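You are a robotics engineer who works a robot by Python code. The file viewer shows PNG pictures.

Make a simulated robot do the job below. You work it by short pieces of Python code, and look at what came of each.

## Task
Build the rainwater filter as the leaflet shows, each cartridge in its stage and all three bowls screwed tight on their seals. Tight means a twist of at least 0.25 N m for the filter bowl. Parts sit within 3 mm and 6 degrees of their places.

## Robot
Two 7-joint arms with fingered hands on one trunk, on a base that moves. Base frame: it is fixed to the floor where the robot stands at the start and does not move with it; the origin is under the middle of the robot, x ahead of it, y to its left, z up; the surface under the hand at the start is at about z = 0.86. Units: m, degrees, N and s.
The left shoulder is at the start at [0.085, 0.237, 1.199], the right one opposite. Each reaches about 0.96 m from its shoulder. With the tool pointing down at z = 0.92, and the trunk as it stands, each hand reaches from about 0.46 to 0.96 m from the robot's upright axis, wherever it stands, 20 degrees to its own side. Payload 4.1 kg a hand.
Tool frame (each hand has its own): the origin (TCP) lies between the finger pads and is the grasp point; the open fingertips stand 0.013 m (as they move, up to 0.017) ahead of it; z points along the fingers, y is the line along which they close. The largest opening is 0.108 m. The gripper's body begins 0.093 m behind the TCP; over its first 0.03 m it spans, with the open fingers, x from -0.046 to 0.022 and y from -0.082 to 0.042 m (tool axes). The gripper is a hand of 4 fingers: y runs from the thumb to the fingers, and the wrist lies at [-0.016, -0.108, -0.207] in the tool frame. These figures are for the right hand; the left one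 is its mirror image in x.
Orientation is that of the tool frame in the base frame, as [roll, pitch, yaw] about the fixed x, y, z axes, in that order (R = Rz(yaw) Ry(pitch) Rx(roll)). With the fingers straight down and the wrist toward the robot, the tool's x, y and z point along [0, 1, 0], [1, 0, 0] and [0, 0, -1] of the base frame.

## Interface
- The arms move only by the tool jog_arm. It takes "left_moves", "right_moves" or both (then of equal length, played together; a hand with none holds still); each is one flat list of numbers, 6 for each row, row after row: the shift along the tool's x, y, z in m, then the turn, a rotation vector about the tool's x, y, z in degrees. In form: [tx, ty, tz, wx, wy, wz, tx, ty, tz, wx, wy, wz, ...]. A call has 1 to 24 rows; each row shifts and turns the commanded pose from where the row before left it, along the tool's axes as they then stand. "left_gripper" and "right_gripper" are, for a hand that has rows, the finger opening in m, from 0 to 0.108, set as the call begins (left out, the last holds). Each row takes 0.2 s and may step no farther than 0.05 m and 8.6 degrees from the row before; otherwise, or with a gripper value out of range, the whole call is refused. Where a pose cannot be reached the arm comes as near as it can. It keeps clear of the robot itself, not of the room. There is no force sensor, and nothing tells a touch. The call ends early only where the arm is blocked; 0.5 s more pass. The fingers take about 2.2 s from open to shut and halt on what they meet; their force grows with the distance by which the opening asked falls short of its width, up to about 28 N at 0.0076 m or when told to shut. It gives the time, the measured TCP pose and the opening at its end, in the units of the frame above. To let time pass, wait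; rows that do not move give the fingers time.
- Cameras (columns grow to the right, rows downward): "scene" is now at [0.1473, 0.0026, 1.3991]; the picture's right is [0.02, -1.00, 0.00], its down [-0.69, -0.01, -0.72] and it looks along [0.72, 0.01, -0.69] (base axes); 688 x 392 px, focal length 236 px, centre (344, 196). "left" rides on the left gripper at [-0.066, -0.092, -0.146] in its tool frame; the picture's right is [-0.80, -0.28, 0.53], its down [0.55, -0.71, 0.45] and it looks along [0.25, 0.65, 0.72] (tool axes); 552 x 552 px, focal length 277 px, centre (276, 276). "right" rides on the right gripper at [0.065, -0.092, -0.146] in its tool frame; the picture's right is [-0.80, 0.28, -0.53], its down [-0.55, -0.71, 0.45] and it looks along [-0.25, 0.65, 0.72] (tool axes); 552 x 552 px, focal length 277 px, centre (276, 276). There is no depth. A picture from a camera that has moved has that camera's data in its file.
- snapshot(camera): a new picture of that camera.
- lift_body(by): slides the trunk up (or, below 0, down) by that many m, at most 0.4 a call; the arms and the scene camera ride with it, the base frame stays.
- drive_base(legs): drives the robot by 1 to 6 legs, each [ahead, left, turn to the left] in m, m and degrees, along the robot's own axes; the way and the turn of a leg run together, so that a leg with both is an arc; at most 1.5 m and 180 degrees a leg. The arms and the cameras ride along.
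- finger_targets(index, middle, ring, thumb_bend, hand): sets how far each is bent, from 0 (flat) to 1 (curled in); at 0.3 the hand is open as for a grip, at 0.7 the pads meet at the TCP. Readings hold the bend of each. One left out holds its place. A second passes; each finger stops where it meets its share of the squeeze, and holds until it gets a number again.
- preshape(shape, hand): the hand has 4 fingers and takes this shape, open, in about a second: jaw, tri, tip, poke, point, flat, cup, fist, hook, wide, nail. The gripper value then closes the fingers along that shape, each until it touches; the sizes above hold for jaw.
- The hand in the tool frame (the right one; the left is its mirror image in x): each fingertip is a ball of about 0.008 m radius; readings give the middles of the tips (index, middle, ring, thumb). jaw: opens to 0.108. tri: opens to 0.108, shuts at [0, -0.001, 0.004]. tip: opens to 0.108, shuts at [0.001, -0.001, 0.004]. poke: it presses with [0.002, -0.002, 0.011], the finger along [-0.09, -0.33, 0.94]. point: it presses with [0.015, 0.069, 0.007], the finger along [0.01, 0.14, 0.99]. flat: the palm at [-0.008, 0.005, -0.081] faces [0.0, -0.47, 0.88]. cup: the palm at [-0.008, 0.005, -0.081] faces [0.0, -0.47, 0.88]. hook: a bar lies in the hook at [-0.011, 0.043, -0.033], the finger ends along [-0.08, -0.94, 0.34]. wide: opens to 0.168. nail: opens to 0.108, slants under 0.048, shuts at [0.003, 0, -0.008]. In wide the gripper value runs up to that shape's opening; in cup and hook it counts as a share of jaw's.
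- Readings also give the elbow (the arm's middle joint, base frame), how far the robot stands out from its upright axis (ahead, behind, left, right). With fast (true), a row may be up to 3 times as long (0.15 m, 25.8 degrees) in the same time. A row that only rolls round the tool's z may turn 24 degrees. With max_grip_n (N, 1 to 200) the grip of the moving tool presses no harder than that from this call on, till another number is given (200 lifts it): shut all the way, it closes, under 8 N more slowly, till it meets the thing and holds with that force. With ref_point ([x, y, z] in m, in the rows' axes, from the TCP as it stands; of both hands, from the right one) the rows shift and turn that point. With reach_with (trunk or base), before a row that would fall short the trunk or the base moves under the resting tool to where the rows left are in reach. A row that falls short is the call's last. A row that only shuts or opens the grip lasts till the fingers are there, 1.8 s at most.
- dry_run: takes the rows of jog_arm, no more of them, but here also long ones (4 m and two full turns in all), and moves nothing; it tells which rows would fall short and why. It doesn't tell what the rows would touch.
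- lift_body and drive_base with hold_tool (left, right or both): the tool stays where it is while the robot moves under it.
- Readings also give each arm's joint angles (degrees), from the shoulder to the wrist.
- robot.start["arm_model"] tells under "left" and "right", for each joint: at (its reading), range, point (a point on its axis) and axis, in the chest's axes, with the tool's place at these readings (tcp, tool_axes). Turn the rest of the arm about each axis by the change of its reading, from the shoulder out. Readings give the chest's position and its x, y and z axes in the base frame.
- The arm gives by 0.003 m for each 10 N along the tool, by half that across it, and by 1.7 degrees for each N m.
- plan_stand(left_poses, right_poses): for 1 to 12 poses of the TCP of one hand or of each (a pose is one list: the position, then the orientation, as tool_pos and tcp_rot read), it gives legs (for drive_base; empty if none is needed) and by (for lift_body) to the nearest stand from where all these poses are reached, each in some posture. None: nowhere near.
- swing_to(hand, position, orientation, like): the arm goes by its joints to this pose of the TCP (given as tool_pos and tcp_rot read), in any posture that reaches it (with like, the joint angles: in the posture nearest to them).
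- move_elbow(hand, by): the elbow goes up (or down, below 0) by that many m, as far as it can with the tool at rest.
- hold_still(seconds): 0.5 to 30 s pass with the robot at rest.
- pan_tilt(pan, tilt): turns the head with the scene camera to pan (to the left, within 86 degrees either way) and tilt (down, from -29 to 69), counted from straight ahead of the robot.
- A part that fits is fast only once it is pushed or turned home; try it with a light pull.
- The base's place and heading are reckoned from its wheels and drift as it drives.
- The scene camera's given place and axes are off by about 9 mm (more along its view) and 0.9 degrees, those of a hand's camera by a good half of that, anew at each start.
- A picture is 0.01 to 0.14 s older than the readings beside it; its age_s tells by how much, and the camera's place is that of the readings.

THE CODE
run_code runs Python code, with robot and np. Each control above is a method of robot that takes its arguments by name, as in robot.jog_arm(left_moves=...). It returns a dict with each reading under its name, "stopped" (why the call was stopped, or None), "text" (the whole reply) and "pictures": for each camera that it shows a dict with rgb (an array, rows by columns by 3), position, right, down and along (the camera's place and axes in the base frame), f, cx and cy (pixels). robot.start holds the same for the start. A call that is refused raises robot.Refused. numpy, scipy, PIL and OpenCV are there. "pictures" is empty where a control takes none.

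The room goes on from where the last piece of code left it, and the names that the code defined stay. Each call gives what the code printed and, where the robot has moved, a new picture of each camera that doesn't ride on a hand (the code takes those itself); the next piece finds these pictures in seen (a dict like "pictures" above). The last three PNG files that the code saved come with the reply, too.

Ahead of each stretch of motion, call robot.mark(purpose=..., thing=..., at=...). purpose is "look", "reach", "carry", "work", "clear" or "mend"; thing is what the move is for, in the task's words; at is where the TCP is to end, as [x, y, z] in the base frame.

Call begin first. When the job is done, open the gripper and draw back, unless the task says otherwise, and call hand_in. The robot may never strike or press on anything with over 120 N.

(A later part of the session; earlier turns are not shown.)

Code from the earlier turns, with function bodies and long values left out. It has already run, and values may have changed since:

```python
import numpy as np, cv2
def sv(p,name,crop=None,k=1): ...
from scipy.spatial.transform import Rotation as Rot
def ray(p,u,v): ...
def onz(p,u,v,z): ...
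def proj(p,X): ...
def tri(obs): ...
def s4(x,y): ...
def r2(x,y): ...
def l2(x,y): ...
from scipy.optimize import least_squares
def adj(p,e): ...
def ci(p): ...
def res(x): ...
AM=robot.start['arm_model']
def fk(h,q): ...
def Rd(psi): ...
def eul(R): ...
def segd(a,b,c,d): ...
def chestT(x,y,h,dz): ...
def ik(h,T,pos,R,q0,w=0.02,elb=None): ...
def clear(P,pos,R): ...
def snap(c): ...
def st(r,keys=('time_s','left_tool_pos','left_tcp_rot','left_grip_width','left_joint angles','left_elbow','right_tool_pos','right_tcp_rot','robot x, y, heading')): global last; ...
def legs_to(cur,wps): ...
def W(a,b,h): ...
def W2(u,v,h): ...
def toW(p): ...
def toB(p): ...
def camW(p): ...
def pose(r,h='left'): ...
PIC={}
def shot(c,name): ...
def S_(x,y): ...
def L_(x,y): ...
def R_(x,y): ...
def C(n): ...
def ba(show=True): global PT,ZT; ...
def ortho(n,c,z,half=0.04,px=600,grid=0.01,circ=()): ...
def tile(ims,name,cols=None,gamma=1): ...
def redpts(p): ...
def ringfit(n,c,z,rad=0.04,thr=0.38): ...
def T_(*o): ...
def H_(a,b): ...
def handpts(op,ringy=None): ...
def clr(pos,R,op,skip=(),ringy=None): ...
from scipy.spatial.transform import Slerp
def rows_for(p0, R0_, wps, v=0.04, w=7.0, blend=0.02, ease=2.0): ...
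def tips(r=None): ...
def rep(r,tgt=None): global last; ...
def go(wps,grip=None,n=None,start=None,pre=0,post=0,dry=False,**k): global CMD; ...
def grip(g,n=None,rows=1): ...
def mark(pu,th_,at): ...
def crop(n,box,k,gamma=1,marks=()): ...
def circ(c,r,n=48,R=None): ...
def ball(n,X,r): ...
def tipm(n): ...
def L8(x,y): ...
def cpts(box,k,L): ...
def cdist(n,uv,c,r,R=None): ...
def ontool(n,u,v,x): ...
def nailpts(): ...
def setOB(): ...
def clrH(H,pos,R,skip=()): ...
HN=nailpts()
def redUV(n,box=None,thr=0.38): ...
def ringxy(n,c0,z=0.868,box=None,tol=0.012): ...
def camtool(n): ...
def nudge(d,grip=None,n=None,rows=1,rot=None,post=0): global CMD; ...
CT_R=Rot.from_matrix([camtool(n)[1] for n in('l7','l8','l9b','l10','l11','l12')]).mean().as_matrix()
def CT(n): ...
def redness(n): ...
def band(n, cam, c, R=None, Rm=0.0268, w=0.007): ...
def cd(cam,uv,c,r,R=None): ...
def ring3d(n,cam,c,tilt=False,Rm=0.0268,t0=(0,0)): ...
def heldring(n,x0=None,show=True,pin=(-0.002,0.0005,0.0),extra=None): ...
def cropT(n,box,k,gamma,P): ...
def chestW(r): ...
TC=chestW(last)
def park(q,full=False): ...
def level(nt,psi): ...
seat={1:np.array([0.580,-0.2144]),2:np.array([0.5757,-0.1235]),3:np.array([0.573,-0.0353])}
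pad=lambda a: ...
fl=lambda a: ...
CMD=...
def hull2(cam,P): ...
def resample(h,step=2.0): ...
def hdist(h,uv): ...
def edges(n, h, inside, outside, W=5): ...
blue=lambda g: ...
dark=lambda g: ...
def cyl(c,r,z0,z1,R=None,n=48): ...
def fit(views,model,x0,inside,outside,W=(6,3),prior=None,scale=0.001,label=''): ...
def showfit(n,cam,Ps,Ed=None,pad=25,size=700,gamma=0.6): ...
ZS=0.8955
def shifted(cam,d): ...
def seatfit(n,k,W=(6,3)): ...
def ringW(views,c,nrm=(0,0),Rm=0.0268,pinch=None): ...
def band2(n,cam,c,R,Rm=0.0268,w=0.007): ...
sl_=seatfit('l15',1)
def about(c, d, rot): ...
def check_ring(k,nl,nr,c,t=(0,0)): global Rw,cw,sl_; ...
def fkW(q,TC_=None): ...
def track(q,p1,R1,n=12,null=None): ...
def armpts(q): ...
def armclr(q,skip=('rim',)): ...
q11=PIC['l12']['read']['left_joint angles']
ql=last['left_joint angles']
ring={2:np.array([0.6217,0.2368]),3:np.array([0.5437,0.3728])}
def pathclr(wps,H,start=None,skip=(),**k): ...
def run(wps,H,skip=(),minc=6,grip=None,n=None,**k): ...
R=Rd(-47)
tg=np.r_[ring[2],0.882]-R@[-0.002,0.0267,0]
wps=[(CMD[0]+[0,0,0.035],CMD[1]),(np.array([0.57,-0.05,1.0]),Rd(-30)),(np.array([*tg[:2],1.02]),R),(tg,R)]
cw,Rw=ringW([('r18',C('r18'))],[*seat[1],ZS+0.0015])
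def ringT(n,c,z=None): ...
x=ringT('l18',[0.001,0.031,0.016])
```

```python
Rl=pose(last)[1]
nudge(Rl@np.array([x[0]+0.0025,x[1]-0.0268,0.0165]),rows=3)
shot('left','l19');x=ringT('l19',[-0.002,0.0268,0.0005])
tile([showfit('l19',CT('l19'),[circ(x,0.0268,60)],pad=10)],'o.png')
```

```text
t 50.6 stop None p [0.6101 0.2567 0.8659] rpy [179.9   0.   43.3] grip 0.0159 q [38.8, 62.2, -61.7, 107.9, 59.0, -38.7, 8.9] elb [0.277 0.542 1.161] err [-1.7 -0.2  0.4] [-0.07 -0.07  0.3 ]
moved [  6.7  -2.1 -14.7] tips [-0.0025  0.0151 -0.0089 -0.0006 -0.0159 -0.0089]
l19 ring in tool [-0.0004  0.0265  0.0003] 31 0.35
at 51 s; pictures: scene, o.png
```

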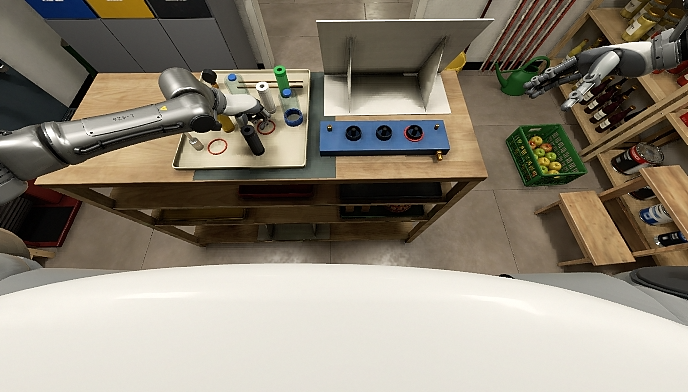

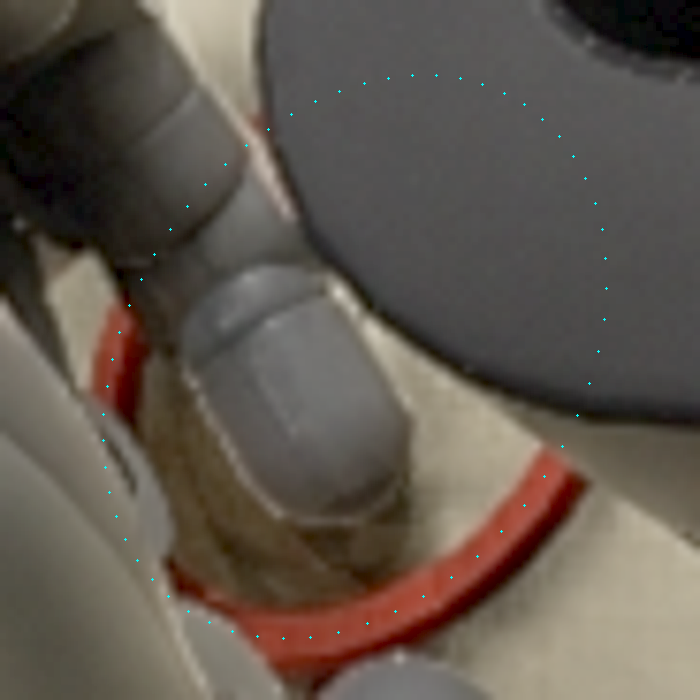

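```python
grip(0,n=5)
mark('carry','second seal ring',[0.553,-0.12,0.917])
nudge(np.array([0,0,0.024]),rows=3)
shot('left','l20');print(tips())
tile([crop('l20',(200,230,360,390),5,0.6)],'o.png')
try: xh,ch,Rh=heldring('l20',np.r_[-0.002,0,0,0,0,0.])
except Exception as e: print(e)
```

```text
t 52.1 stop None p [0.6102 0.2565 0.8654] rpy [180.    0.   43.4] grip 0.0001 q [38.7, 62.1, -61.6, 108.0, 58.8, -38.8, 9.1] elb [0.277 0.542 1.161] err [-1.6 -0.4 -0.1] [0.  0.  0.4]
[[-0.0039  0.0075 -0.0083]
 [ 0.0092 -0.0039 -0.0556]
 [ 0.0273 -0.0075 -0.0639]
 [-0.0017 -0.0065 -0.0095]] [0.74, 0.96, 0.98, 0.3]
t 53.1 stop None p [0.6105 0.2572 0.8897] rpy [-179.9   -0.1   43.4] grip 0.0002 q [40.2, 63.9, -60.8, 110.3, 60.5, -40.5, 9.9] elb [0.276 0.55  1.175] err [-1.3  0.2  0.2] [ 0.14 -0.    0.4 ]
moved [ 0.3  0.6 24.3] tips [-0.0044  0.0059 -0.0079 -0.0017 -0.0065 -0.0095]
[[-0.0044  0.0059 -0.0079]
 [ 0.0088 -0.0036 -0.0609]
 [ 0.027  -0.006  -0.0689]
 [-0.0017 -0.0065 -0.0095]]
l20 pinch [-0.0018 -0.0032  0.0004] rot [ 2.1 17.8  5.7] centre [-0.0043  0.0234  0.0017] normal [ 0.3074 -0.0199  0.9514] 49 rms 0.34
at 53 s; pictures: scene, o.png
```

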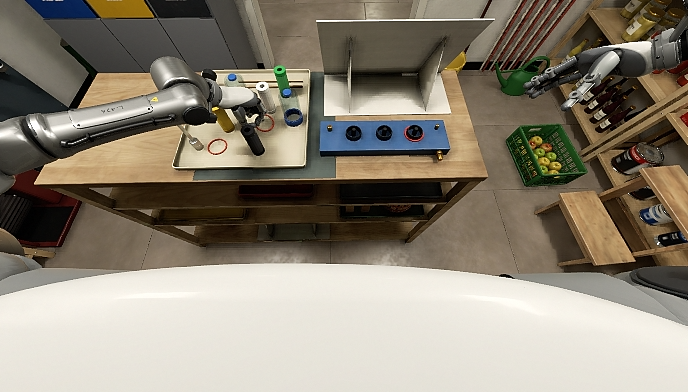

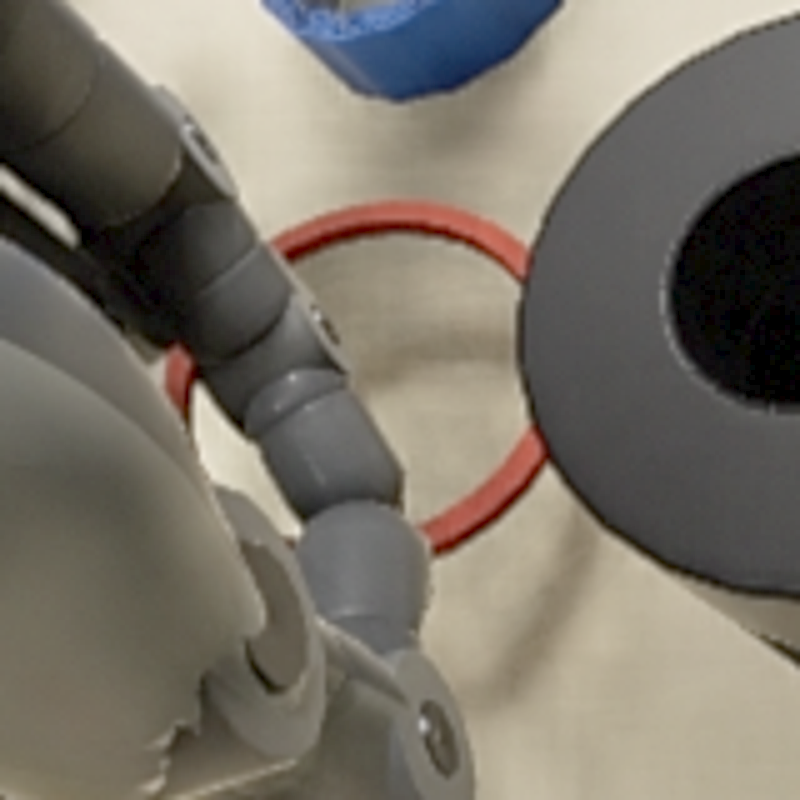

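```python
def withring(H,c,Rr): return np.vstack([H,np.c_[circ(c,0.0268,16,Rr),np.full(16,0.003)]])
HNR=withring(HN,ch,Rh)
R=level([0.31,0.04,0.95],-18);ct=np.array([-0.003,0.0235,-0.002]);tg=np.array([*seat[2],0.934])-R@ct
wps=[(np.array([*CMD[0][:2],1.015]),CMD[1]),(np.array([0.565,0.06,1.01]),level([0.2,0.03,0.97],-30)),(tg+[0,0.005,0.025],R),(tg,R)]
run(wps,HNR,v=[0.03,0.04,0.04,0.02],w=6)
shot('left','l21');shot('right','r21')
check_ring(2,'l21','r21',np.r_[seat[2],0.934],(0,-0.05))
```

```text
rows 18 hand (17, 'white', array([0.612, 0.257, 0.893])) arm (50, 'yellow', array([0.612, 0.257, 0.896])) q [ 49.  22. -68. 109.  26. -72.  78.]
t 57.2 stop None p [ 0.5564 -0.1187  0.9316] rpy [-177.5   17.9   72.5] grip 0.0002 q [48.9, 21.5, -67.6, 109.2, 25.7, -72.2, 77.8] elb [0.384 0.311 1.066] err [ 0.7 -2.2 -0.5] [0.18 0.03 0.09]
l21 seat2 [ 0.5764 -0.1245] [51] med 0.23
r21 seat2 [ 0.5775 -0.1236] [26] med 0.1
ring centre [ 0.5749 -0.1279  0.9321] tilt [4.2 4.9] [60, 75] rms 0.22
in tool [-0.0032  0.0205 -0.0004] offset to seat [-1.5 -3.4]
at 57 s; pictures: scene, o.png
```

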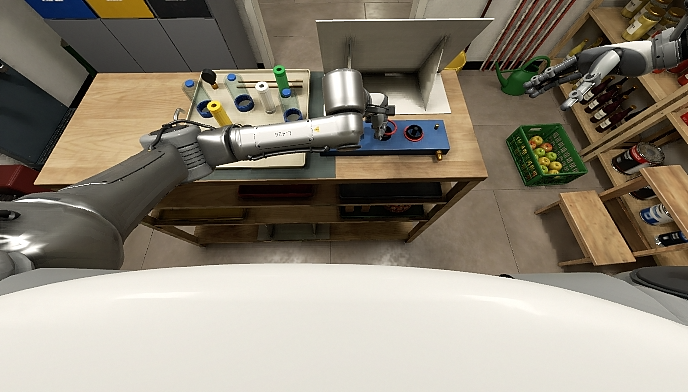

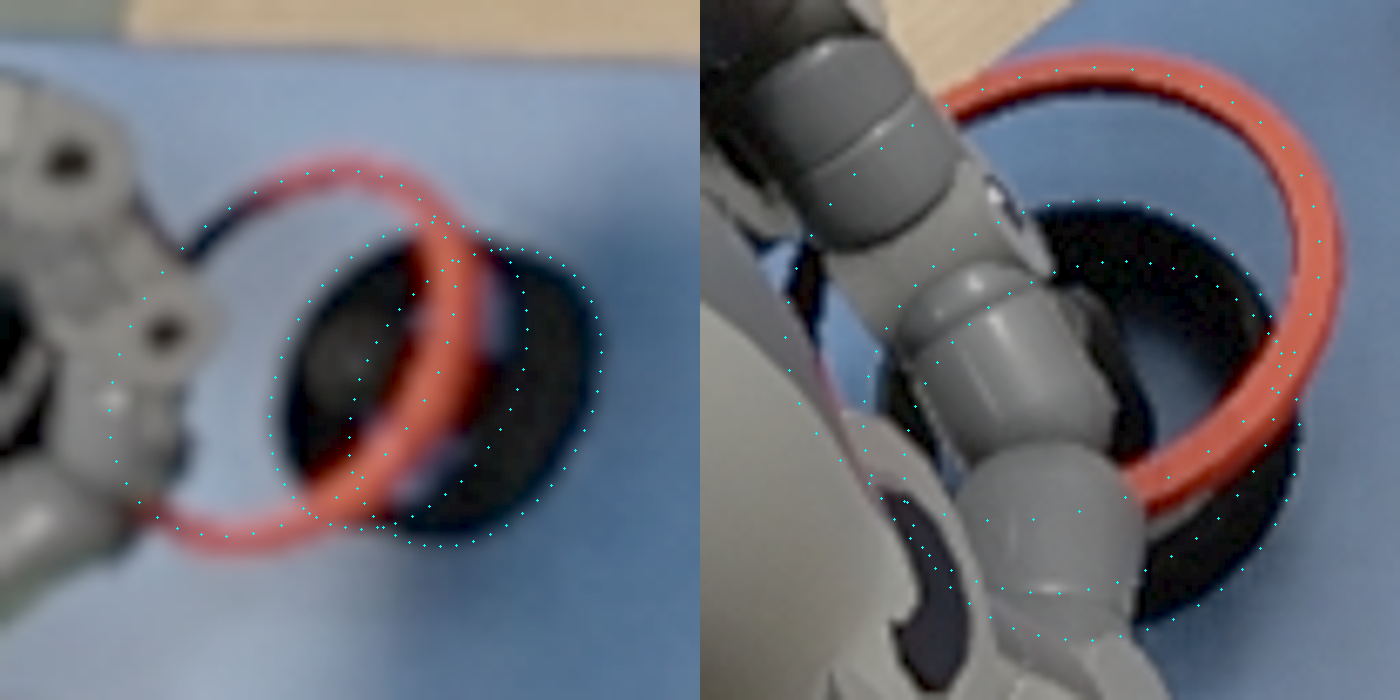

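```python
rot=np.array([-4,-4,0.]);nudge(about(cw,np.r_[sl_+[0,0.0],0.9195]-cw,rot),rot=rot,rows=3)
shot('left','l22');shot('right','r22')
check_ring(2,'l22','r22',np.r_[seat[2],0.9195],(0,0))
```

```text
t 58.3 stop None p [ 0.5582 -0.1141  0.9161] rpy [177.   20.3  70.7] grip 0.0002 q [44.4, 22.6, -68.2, 109.1, 17.9, -65.8, 77.9] elb [0.362 0.325 1.044] err [ 0.9 -0.9 -1.5] [ 0.25 -0.13  0.11]
moved [  1.8   4.6 -15.5] tips [-0.0036  0.0059 -0.007  -0.0017 -0.0065 -0.0095]
l22 seat2 [ 0.5759 -0.1239] [47] med 0.25
r22 seat2 [ 0.5775 -0.1238] [24] med 0.12
ring centre [ 0.576  -0.1233  0.918 ] tilt [0.9 2.5] [57, 79] rms 0.25
in tool [-0.0033  0.0199  0.0002] offset to seat [0.1 0.6]
at 58 s; pictures: scene, o.png
```

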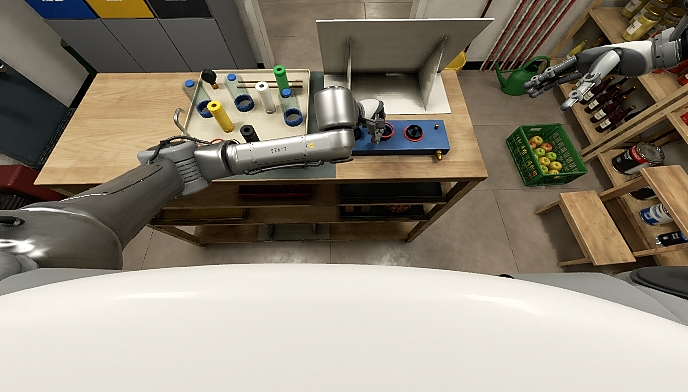

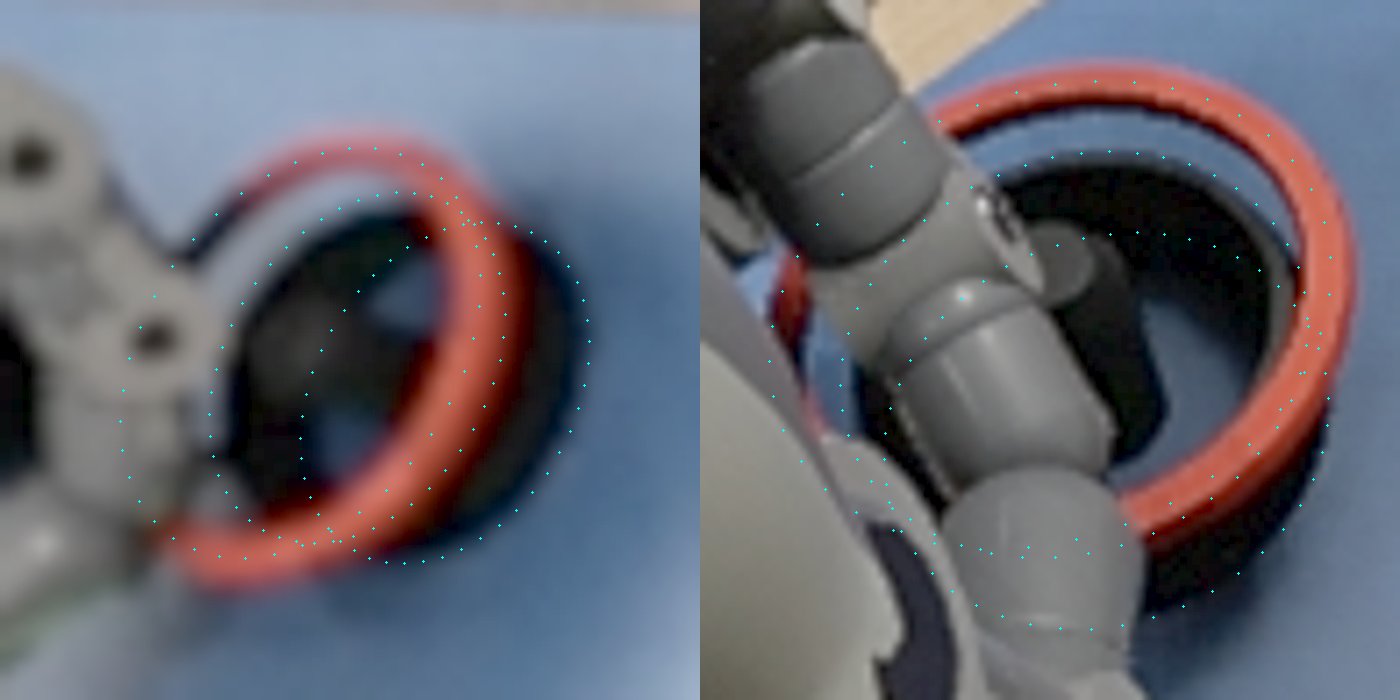

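```python
mark('clear','second seal ring',pose(last)[0]+[0,0,0.04])
grip(0.009)
shot('left','l23');shot('right','r23')
tile([crop('r23',(85,270,185,350),7,0.6),crop('l23',(225,255,345,375),5.8,0.6)],'o.png')
```

```text
t 59.8 stop None p [ 0.5581 -0.1143  0.9166] rpy [177.   20.4  70.7] grip 0.0088 q [44.4, 22.6, -68.2, 109.2, 17.9, -65.9, 78.0] elb [0.361 0.325 1.046] err [ 0.8 -1.1 -1. ] [ 0.16 -0.1   0.11]
[[-0.003   0.0132 -0.0075]
 [ 0.009  -0.0042 -0.0522]
 [ 0.0278 -0.0075 -0.0595]
 [-0.0011 -0.0125 -0.0102]] [0.72, 0.94, 0.95, 0.29]
at 60 s; pictures: scene, o.png
```

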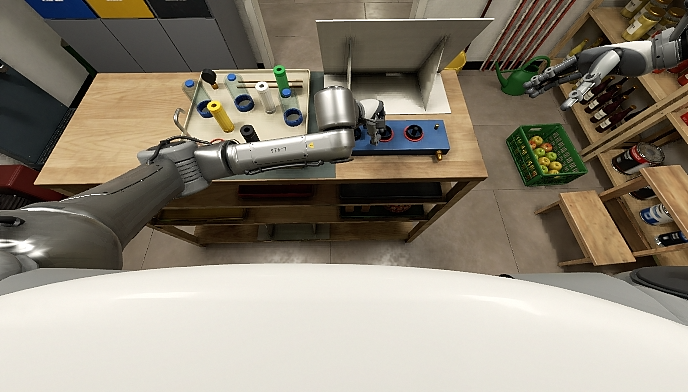

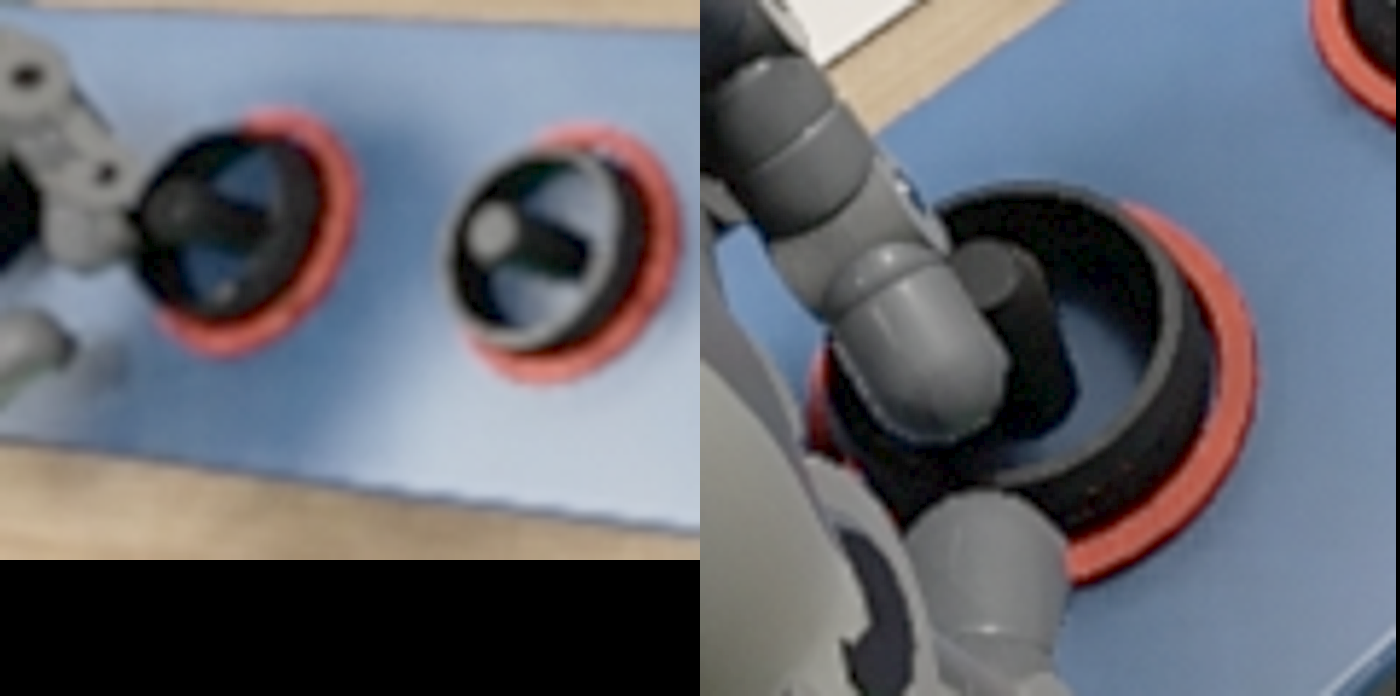

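```python
R=Rd(56);tg=np.r_[ring[3],0.882]-R@[-0.002,0.0267,0]
wps=[(CMD[0]+[0,0,0.035],CMD[1]),(np.array([0.545,0.08,1.0]),Rd(0)),(np.array([tg[0]-0.005,tg[1]-0.015,1.01]),Rd(42)),(tg+[-0.002,-0.004,0.05],R),(tg,R)]
mark('reach','third seal ring',tg-[0,0,0.018])
run(wps,HN,grip=0.015,v=[0.025,0.045,0.045,0.03,0.02])
shot('left','l24')
x=ringT('l24',[-0.002,0.0267,pose(last)[0][2]-0.865])
tile([crop('l24',(0,100,450,550),1.6,0.7),showfit('l24',CT('l24'),[circ(x,0.0268,60)],pad=10)],'o.png')
```

```text
rows 19 hand (20, 'tap0', array([0.527, 0.352, 0.884])) arm (56, 'black', array([0.527, 0.352, 0.882])) q [  24.   55.  -52.  122.   18. -105.  114.]
t 63.9 stop None p [0.526  0.351  0.8825] rpy [180.    0.1 146.2] grip 0.0144 q [24.1, 54.5, -52.1, 122.9, 17.6, -105.4, 114.3] elb [0.225 0.527 1.081] err [-1.1 -0.8  0.5] [-0.06 -0.08  0.2 ]
l24 ring in tool [-0.0042  0.0267  0.0153] 96 0.32
at 64 s; pictures: scene, o.png
```

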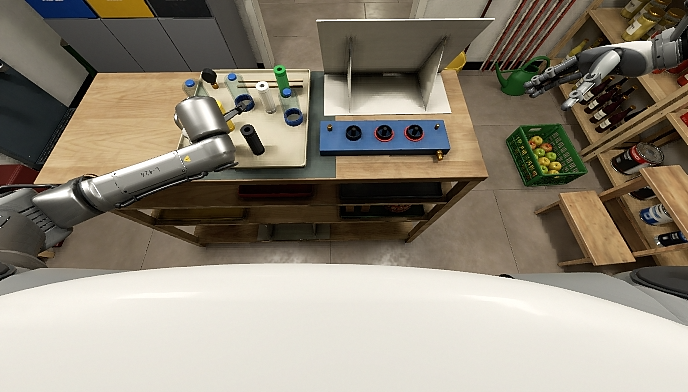

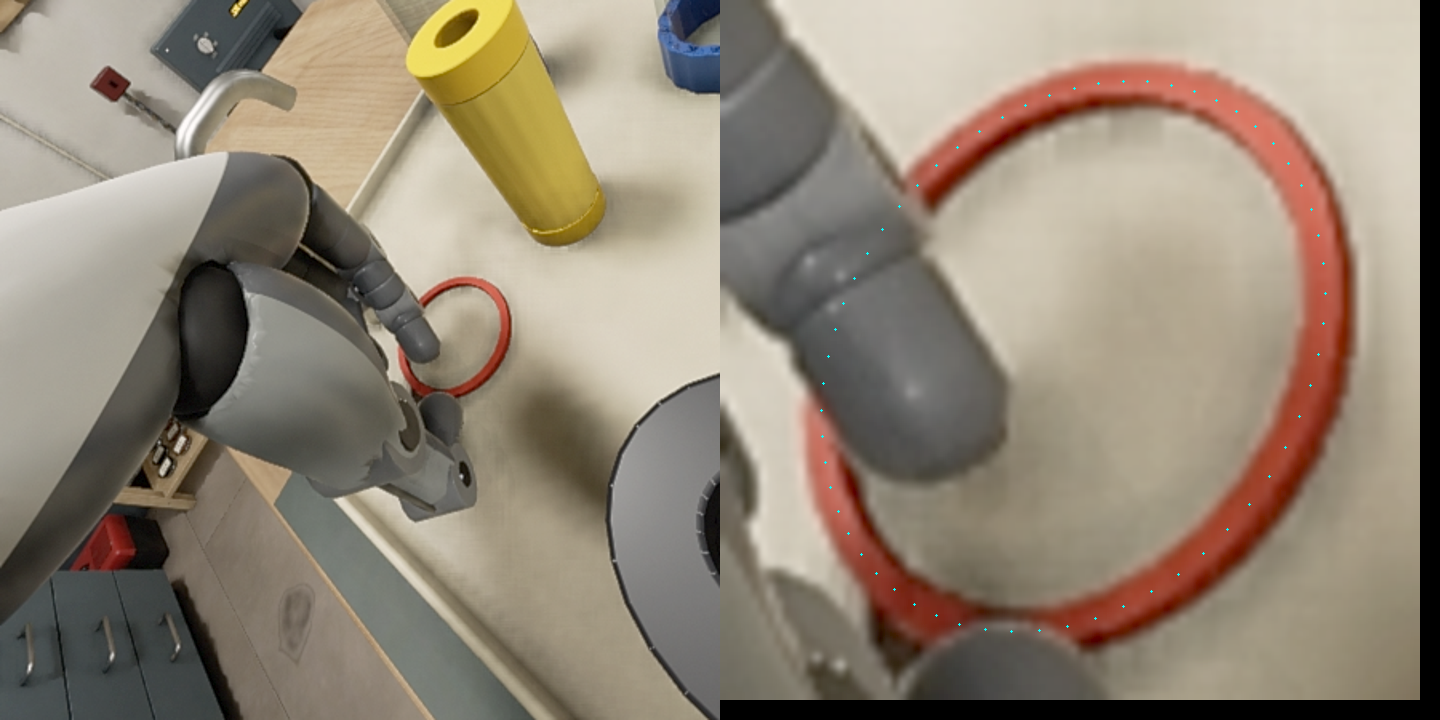

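```python
Rl=pose(last)[1]
nudge(Rl@np.array([x[0]+0.002,x[1]-0.0268,0.018]),rows=3)
shot('left','l25');x=ringT('l25',[-0.002,0.0268,0.0]);ring3d('l25',CT('l25'),[-0.002,0.026,0.0])
tile([showfit('l25',CT('l25'),[circ(x,0.0268,60)],pad=20)],'o.png')
```

```text
t 65.0 stop None p [0.5264 0.349  0.8653] rpy [179.9   0.2 146.2] grip 0.015 q [23.3, 53.5, -53.0, 120.7, 15.8, -103.4, 114.4] elb [0.222 0.524 1.076] err [-2.5 -1.4  1.3] [-0.03 -0.22  0.2 ]
moved [  0.4  -2.  -17.2] tips [-0.0019  0.0147 -0.0085 -0.0011 -0.0168 -0.0088]
l25 ring in tool [-0.0032  0.0265 -0.0021] 80 0.3
l25 centre [-0.0028  0.0276  0.0002] tilt [-0. -0.] 92 rms 0.32 w 0.0042
at 65 s; pictures: scene, o.png
```

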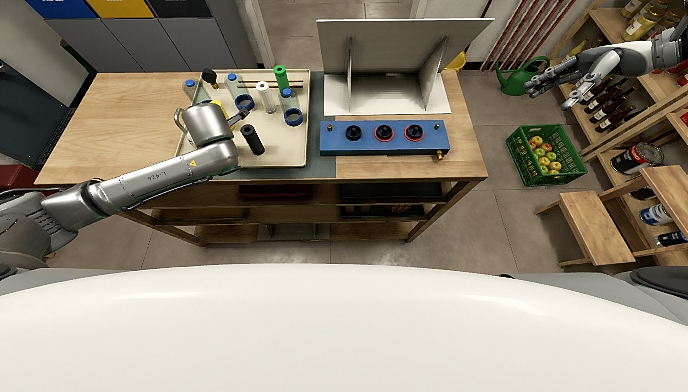

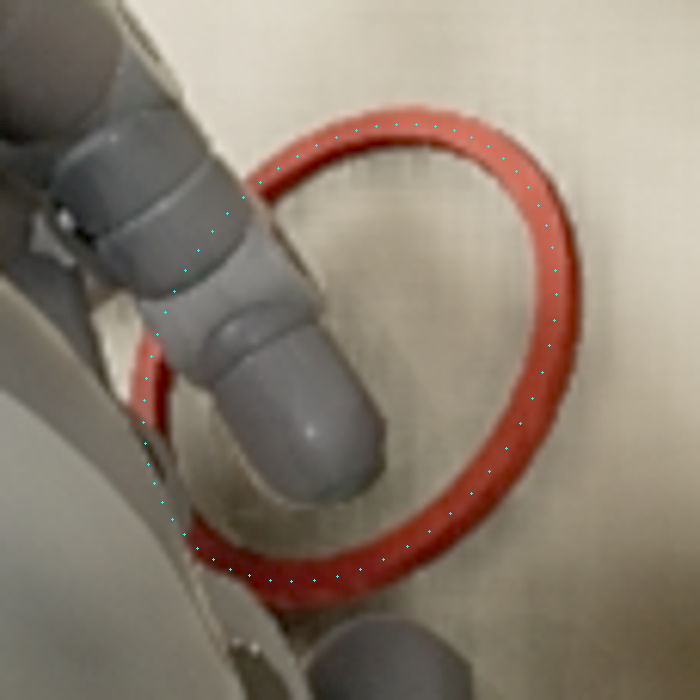

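```python
grip(0,n=5)
mark('carry','third seal ring',[0.553,-0.03,0.917])
nudge(np.array([0,0,0.024]),rows=3)
shot('left','l26');print(tips())
tile([crop('l26',(200,230,360,390),5,0.6)],'o.png')
try: xh,ch,Rh=heldring('l26',np.r_[-0.002,0,0,0,0.25,0.])
except Exception as e: print(e)
```

```text
t 65.7 stop None p [0.5268 0.3492 0.8652] rpy [179.9   0.2 146.2] grip 0.0024 q [23.3, 53.5, -53.0, 120.6, 15.7, -103.4, 114.4] elb [0.222 0.524 1.076] err [-2.1 -1.3  1.2] [-0.03 -0.22  0.2 ]
[[-0.0026  0.0086 -0.0074]
 [ 0.0091 -0.0041 -0.0515]
 [ 0.0278 -0.0075 -0.0595]
 [-0.0021 -0.0079 -0.009 ]] [0.73, 0.93, 0.95, 0.29]
t 66.8 stop None p [0.5265 0.3493 0.888 ] rpy [179.9   0.1 146.2] grip 0.0 q [24.6, 54.7, -52.0, 123.5, 18.2, -106.0, 114.4] elb [0.226 0.525 1.086] err [-2.4 -1.1 -0. ] [ 0.03 -0.14  0.2 ]
moved [-0.3  0.2 22.8] tips [-0.0029  0.0077 -0.0064 -0.0033 -0.0058 -0.0091]
[[-0.0029  0.0077 -0.0064]
 [ 0.0098 -0.003  -0.0573]
 [ 0.0261 -0.0076 -0.0676]
 [-0.0033 -0.0058 -0.0091]]
l26 pinch [-0.002  -0.0011  0.0006] rot [0.7 2.  2.7] centre [-0.0032  0.0256  0.001 ] normal [ 0.0345 -0.0107  0.9993] 66 rms 0.21
at 67 s; pictures: scene, o.png
```

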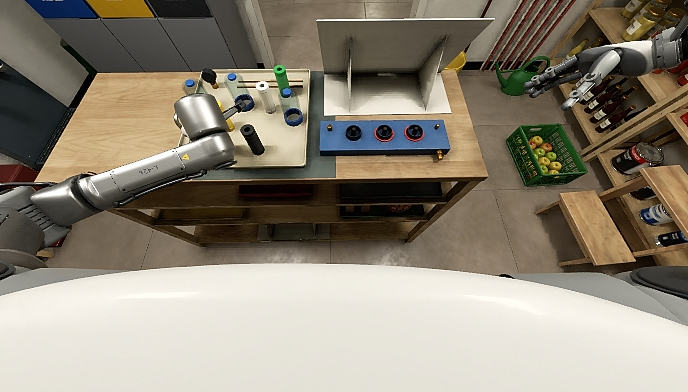

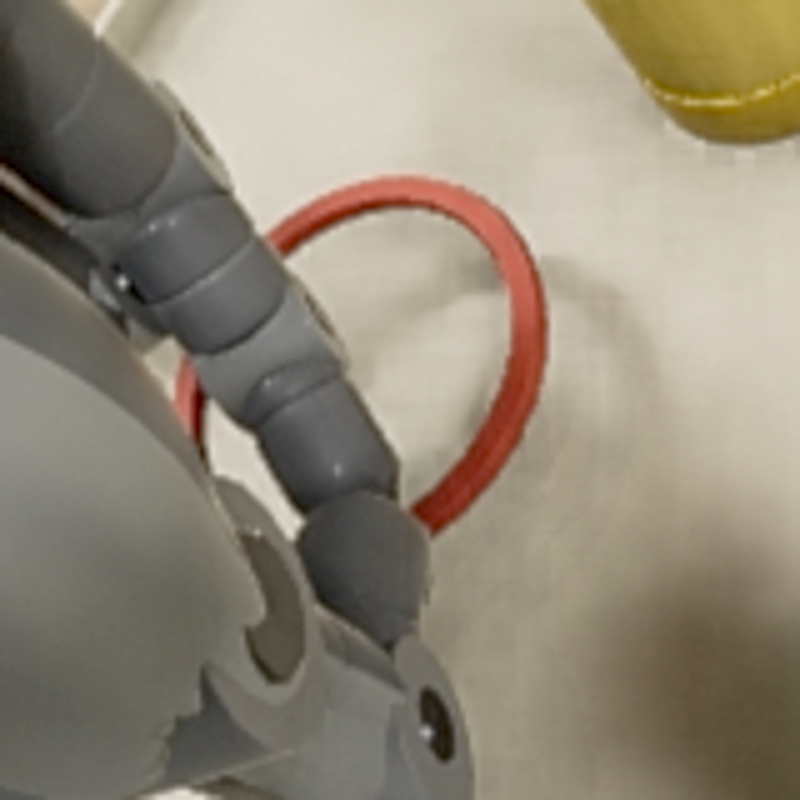

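```python
HNR=withring(HN,ch,Rh)
R=level([0.08,0.0,1],-18);ct=np.array([-0.003,0.0245,0.0]);tg=np.array([*seat[3],0.937])-R@ct
wps=[(CMD[0]+[-0.002,-0.004,0.04],CMD[1]),(np.array([0.525,0.33,1.005]),Rd(42)),(np.array([0.535,0.16,1.0]),Rd(5)),(tg+[0,0.01,0.025],R),(tg,R)]
run(wps,HNR,v=[0.025,0.03,0.04,0.04,0.02],w=6.5)
shot('left','l27');shot('right','r27')
xh,ch,Rh=heldring('l27',xh);p,R=pose(last)
check_ring(3,'l27','r27',p+R@ch,(0,0))
```

```text
rows 18 hand (13, 'tapb', array([0.529, 0.35 , 0.891])) arm (63, 'black', array([0.529, 0.35 , 0.894])) q [ 48.  30. -69. 118.  22. -82.  74.]
t 70.8 stop None p [ 0.552  -0.0247  0.9357] rpy [-179.9    4.3   72. ] grip 0.0 q [48.1, 29.9, -69.4, 118.7, 21.4, -82.4, 73.6] elb [0.377 0.362 1.08 ] err [-0.   1.4 -1.1] [ 0.29  0.01 -0.01]
l27 pinch [-0.002  -0.0016  0.0005] rot [-9.   2.3  3.6] centre [-0.0037  0.0248 -0.0037] normal [0.0357 0.1575 0.9869] 37 rms 0.16
l27 seat3 [ 0.5738 -0.0351] [64] med 0.19
r27 seat3 [ 0.5738 -0.0334] [33] med 0.22
ring centre [ 0.5724 -0.0348  0.9423] tilt [ 0.2 -9.9] [49, 71] rms 0.21
in tool [-0.0038  0.0225 -0.0064] offset to seat [-1.4  0.3]
at 71 s; pictures: scene, o.png
```

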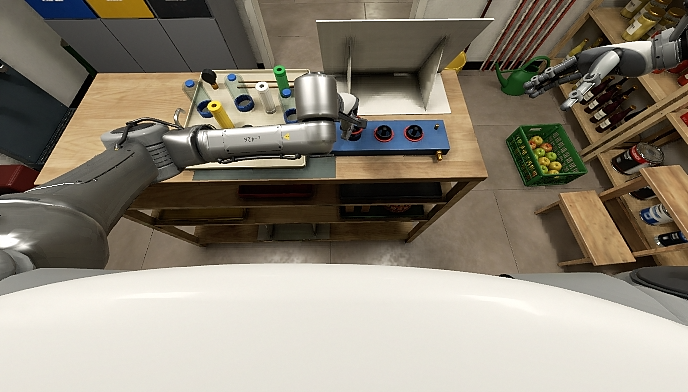

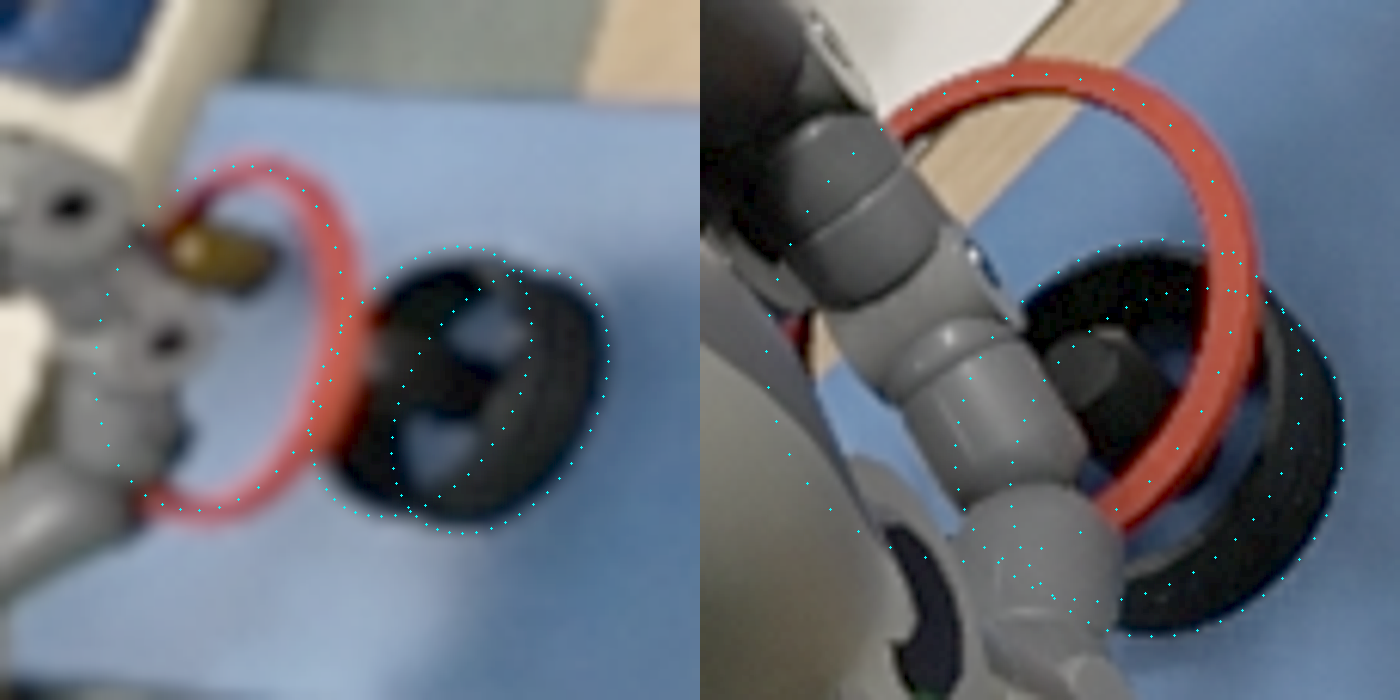

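```python
rot=np.array([0,6,0.]);cw0=cw+[0.0007,0,-0.001];nudge(about(cw0,np.r_[sl_,0.9205]-cw0,rot),rot=rot,rows=3)
shot('left','l28');shot('right','r28')
check_ring(3,'l28','r28',np.r_[seat[3],0.920],(0,-0.05))
```

```text
t 71.8 stop None p [ 0.5526 -0.0256  0.9185] rpy [-174.     6.4   72.6] grip 0.0 q [48.2, 29.4, -67.8, 115.6, 28.5, -81.0, 71.9] elb [0.378 0.36  1.079] err [0.4 0.9 0.3] [0.08 0.24 0.02]
moved [  0.6  -0.9 -17.2] tips [-0.0033  0.007  -0.0084 -0.0016 -0.0048 -0.0073]
l28 seat3 [ 0.5752 -0.0368] [54] med 0.19
r28 seat3 [ 0.5738 -0.0333] [27] med 0.12
ring centre [ 0.5738 -0.0364  0.9228] tilt [-2.1 -3.5] [58, 59] rms 0.22
in tool [-0.0045  0.0229 -0.0063] offset to seat [-1.4  0.4]
at 72 s; pictures: scene, o.png
```

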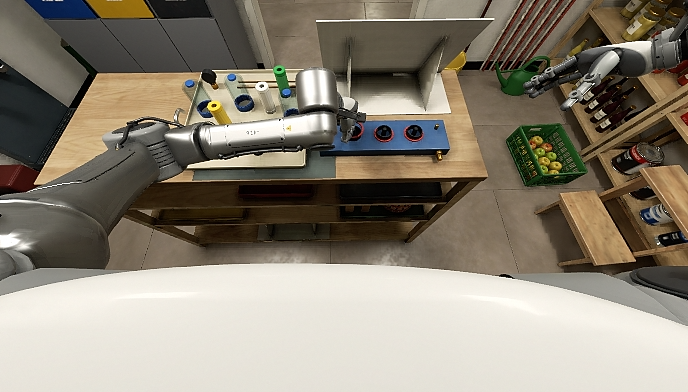

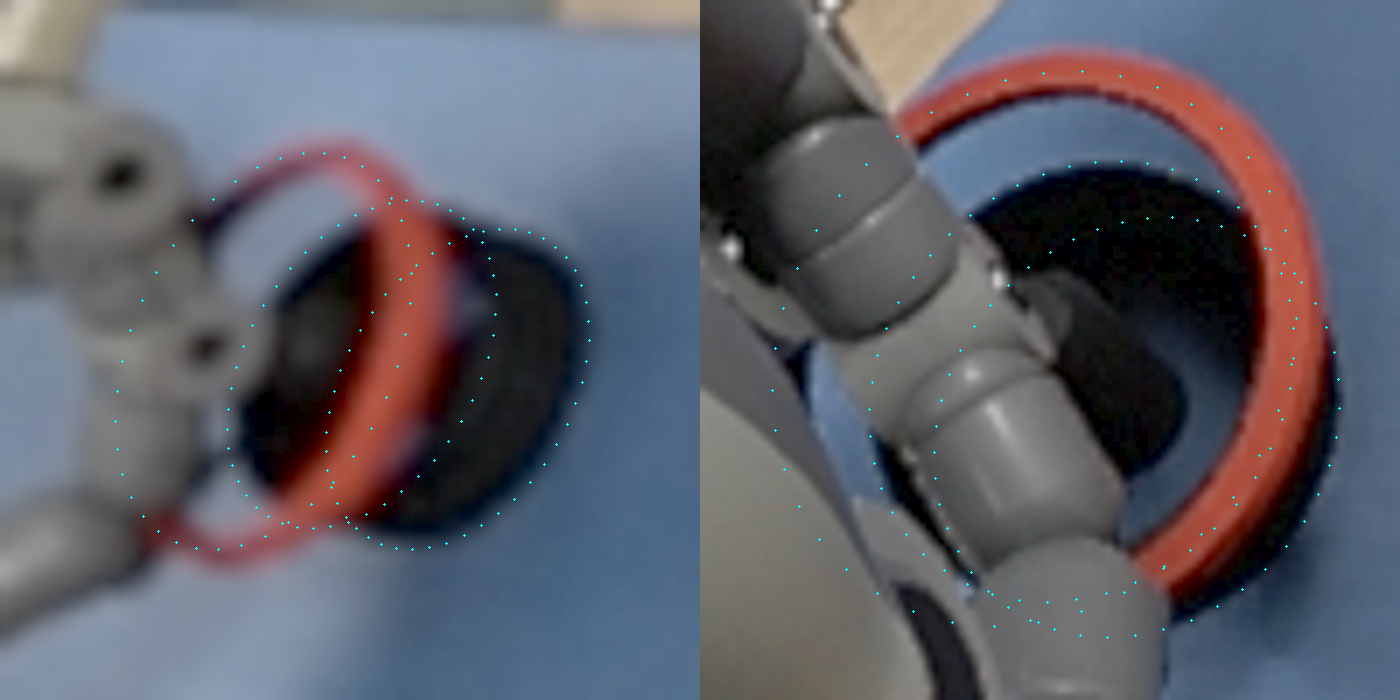

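```python
nudge(np.array([0.0012,-0.0003,-0.0025]))
mark('clear','third seal ring',pose(last)[0]+[0,0,0.04])
grip(0.009)
shot('left','l29');shot('right','r29')
tile([crop('r29',(60,265,190,345),5.4,0.6),crop('l29',(225,255,345,375),5.8,0.6)],'o.png')
```

```text
t 72.3 stop None p [ 0.552  -0.0259  0.9162] rpy [-174.1    6.4   72.6] grip 0.0 q [48.1, 29.2, -67.9, 115.2, 28.2, -80.6, 71.8] elb [0.376 0.361 1.077] err [-1.4  0.8  0.5] [0.05 0.15 0.03]
moved [-0.6 -0.3 -2.3] tips [-0.0033  0.007  -0.0084 -0.0016 -0.0048 -0.0073]
t 73.8 stop None p [ 0.5541 -0.0257  0.9168] rpy [-174.2    6.5   72.6] grip 0.0136 q [48.0, 29.3, -67.9, 115.3, 28.0, -80.6, 71.9] elb [0.376 0.361 1.077] err [0.7 1.  1.1] [-0.08  0.08  0.04]
[[-0.003   0.0135 -0.0092]
 [ 0.0093 -0.0063 -0.052 ]
 [ 0.0272 -0.0077 -0.0606]
 [-0.0013 -0.0135 -0.0094]] [0.72, 0.95, 0.96, 0.3]
at 74 s; pictures: scene, o.png
```

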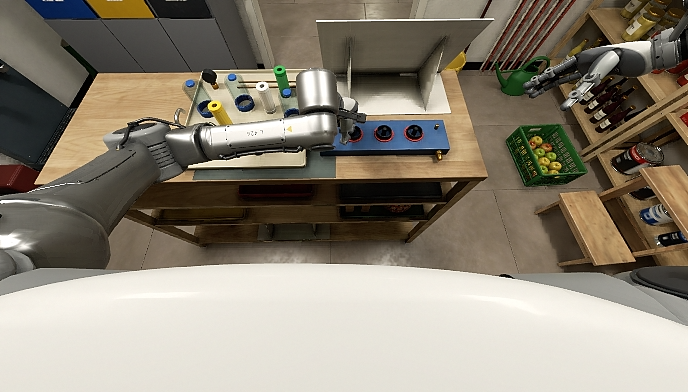

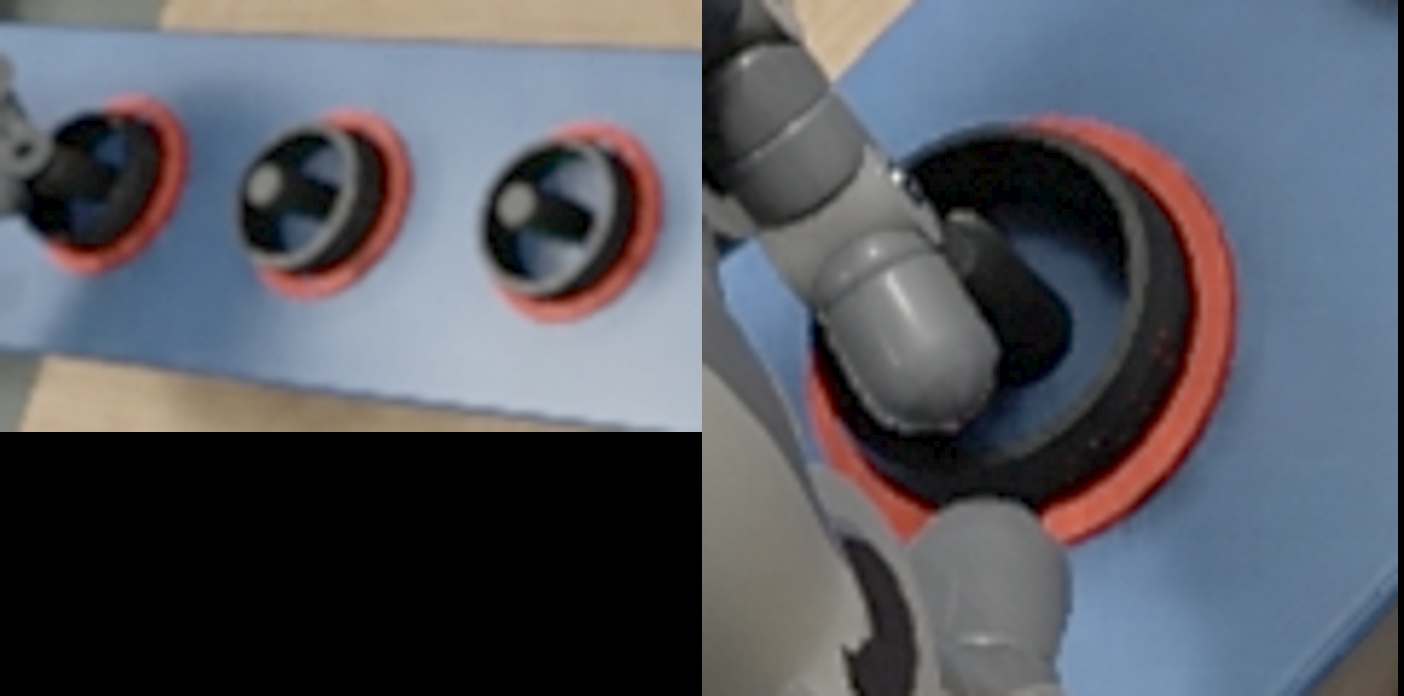

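```python
R=Rd(-15);tg=np.r_[PT['black'][:2],1.0]
mark('reach','black cartridge',[*tg[:2],0.946])
run([(CMD[0]+[0,0,0.035],CMD[1]),(np.array([0.545,0.10,0.995]),R),(tg,R)],HN,v=[0.025,0.045,0.04])
r=robot.preshape(shape='tri',hand='left');rep(r,CMD);print(tips())
shot('left','l30');sv(PIC['l30'],'l.png',None,2)
```

```text
rows 11 hand (38, 'black', array([0.535, 0.225, 0.999])) arm (99, 'black', array([ 0.553, -0.027,  0.921])) q [ 35.  70. -53. 137.  36. -68.  62.]
t 76.5 stop None p [0.5318 0.2467 1.0007] rpy [-179.8   -0.1   75.1] grip 0.0094 q [35.8, 70.9, -53.2, 138.0, 35.4, -68.4, 63.1] elb [0.242 0.576 1.199] err [-1.1  0.7  0.7] [0.15 0.17 0.1 ]
t 77.4 stop None p [0.5318 0.247  1.0011] rpy [-179.8   -0.1   75.1] grip 0.1037 q [35.8, 70.9, -53.2, 138.0, 35.4, -68.4, 63.1] elb [0.241 0.578 1.202] err [-1.   1.   1.1] [0.15 0.17 0.1 ]
[[-0.008   0.0595  0.0038]
 [ 0.0098  0.057   0.0047]
 [ 0.0273 -0.0082 -0.0596]
 [ 0.0076 -0.0605  0.0028]]
at 77 s; pictures: scene, l.png
```

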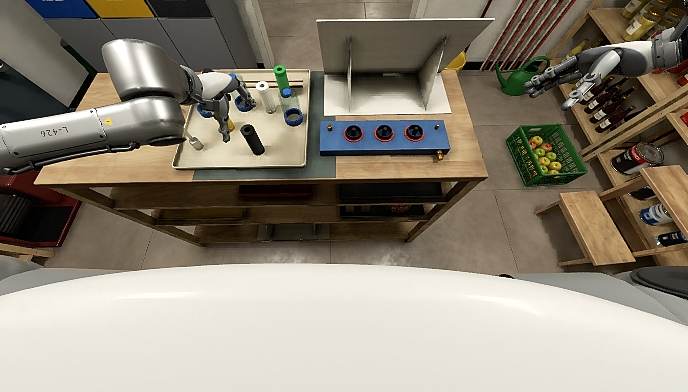

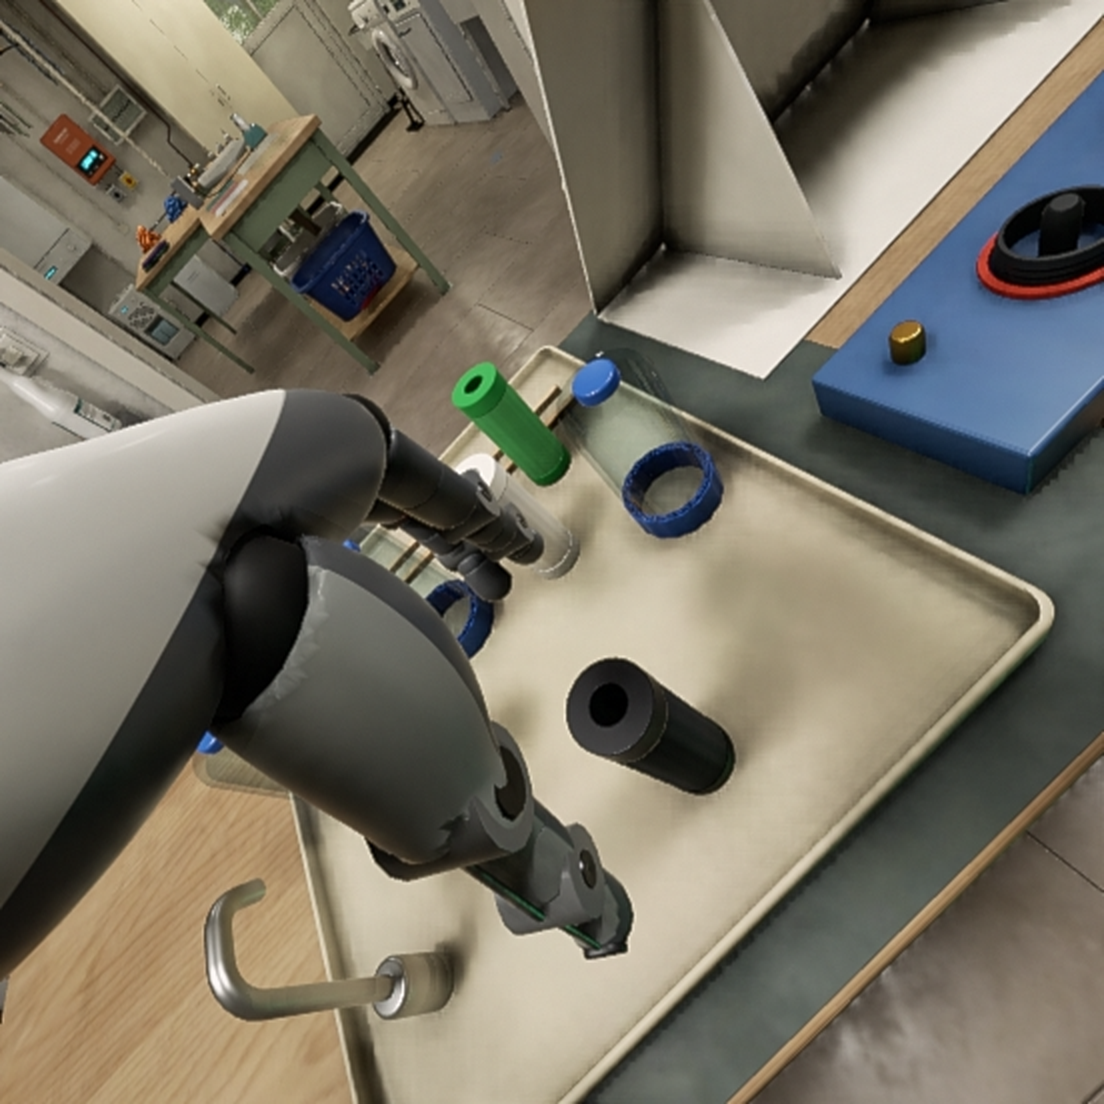

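```python
ZF=0.8635
light=lambda g:(g.min(1)>85)&(g[:,0]>g[:,2]*1.05)
dk=lambda g:g.max(1)<80
x,Ed=fit([('l30',C('l30'))],lambda x:cyl(x,x[2],ZF,x[3]),[*PT['black'][:2],0.0172,0.961],dk,light,label='black')
x2,Ed2=fit([('l30',C('l30')),('l8',C('l8')),('l7',C('l7'))],lambda x:cyl(x,x[2],x[4],x[3]),[*x,ZF],dk,light,label='black3')
top=np.r_[x[:2],x[3]]
print('bore centre',onz(C('l30'),608/2,704/2,x[3]))
tile([showfit('l30',C('l30'),[cyl(x,x[2],ZF,x[3]),circ(top,0.0068,24)],Ed[0][1],pad=8),crop('l30',(275,165,375,275),6.3,0.8)],'o.png')
xb=x
```

```text
black [0.533  0.2475 0.0175 0.9604] [117] med 0.13
black3 [0.533  0.2473 0.0176 0.9602 0.8638] [117, 108, 50] med 0.22
bore centre [0.5332 0.2471 0.9604]
at 77 s; pictures: o.png
```

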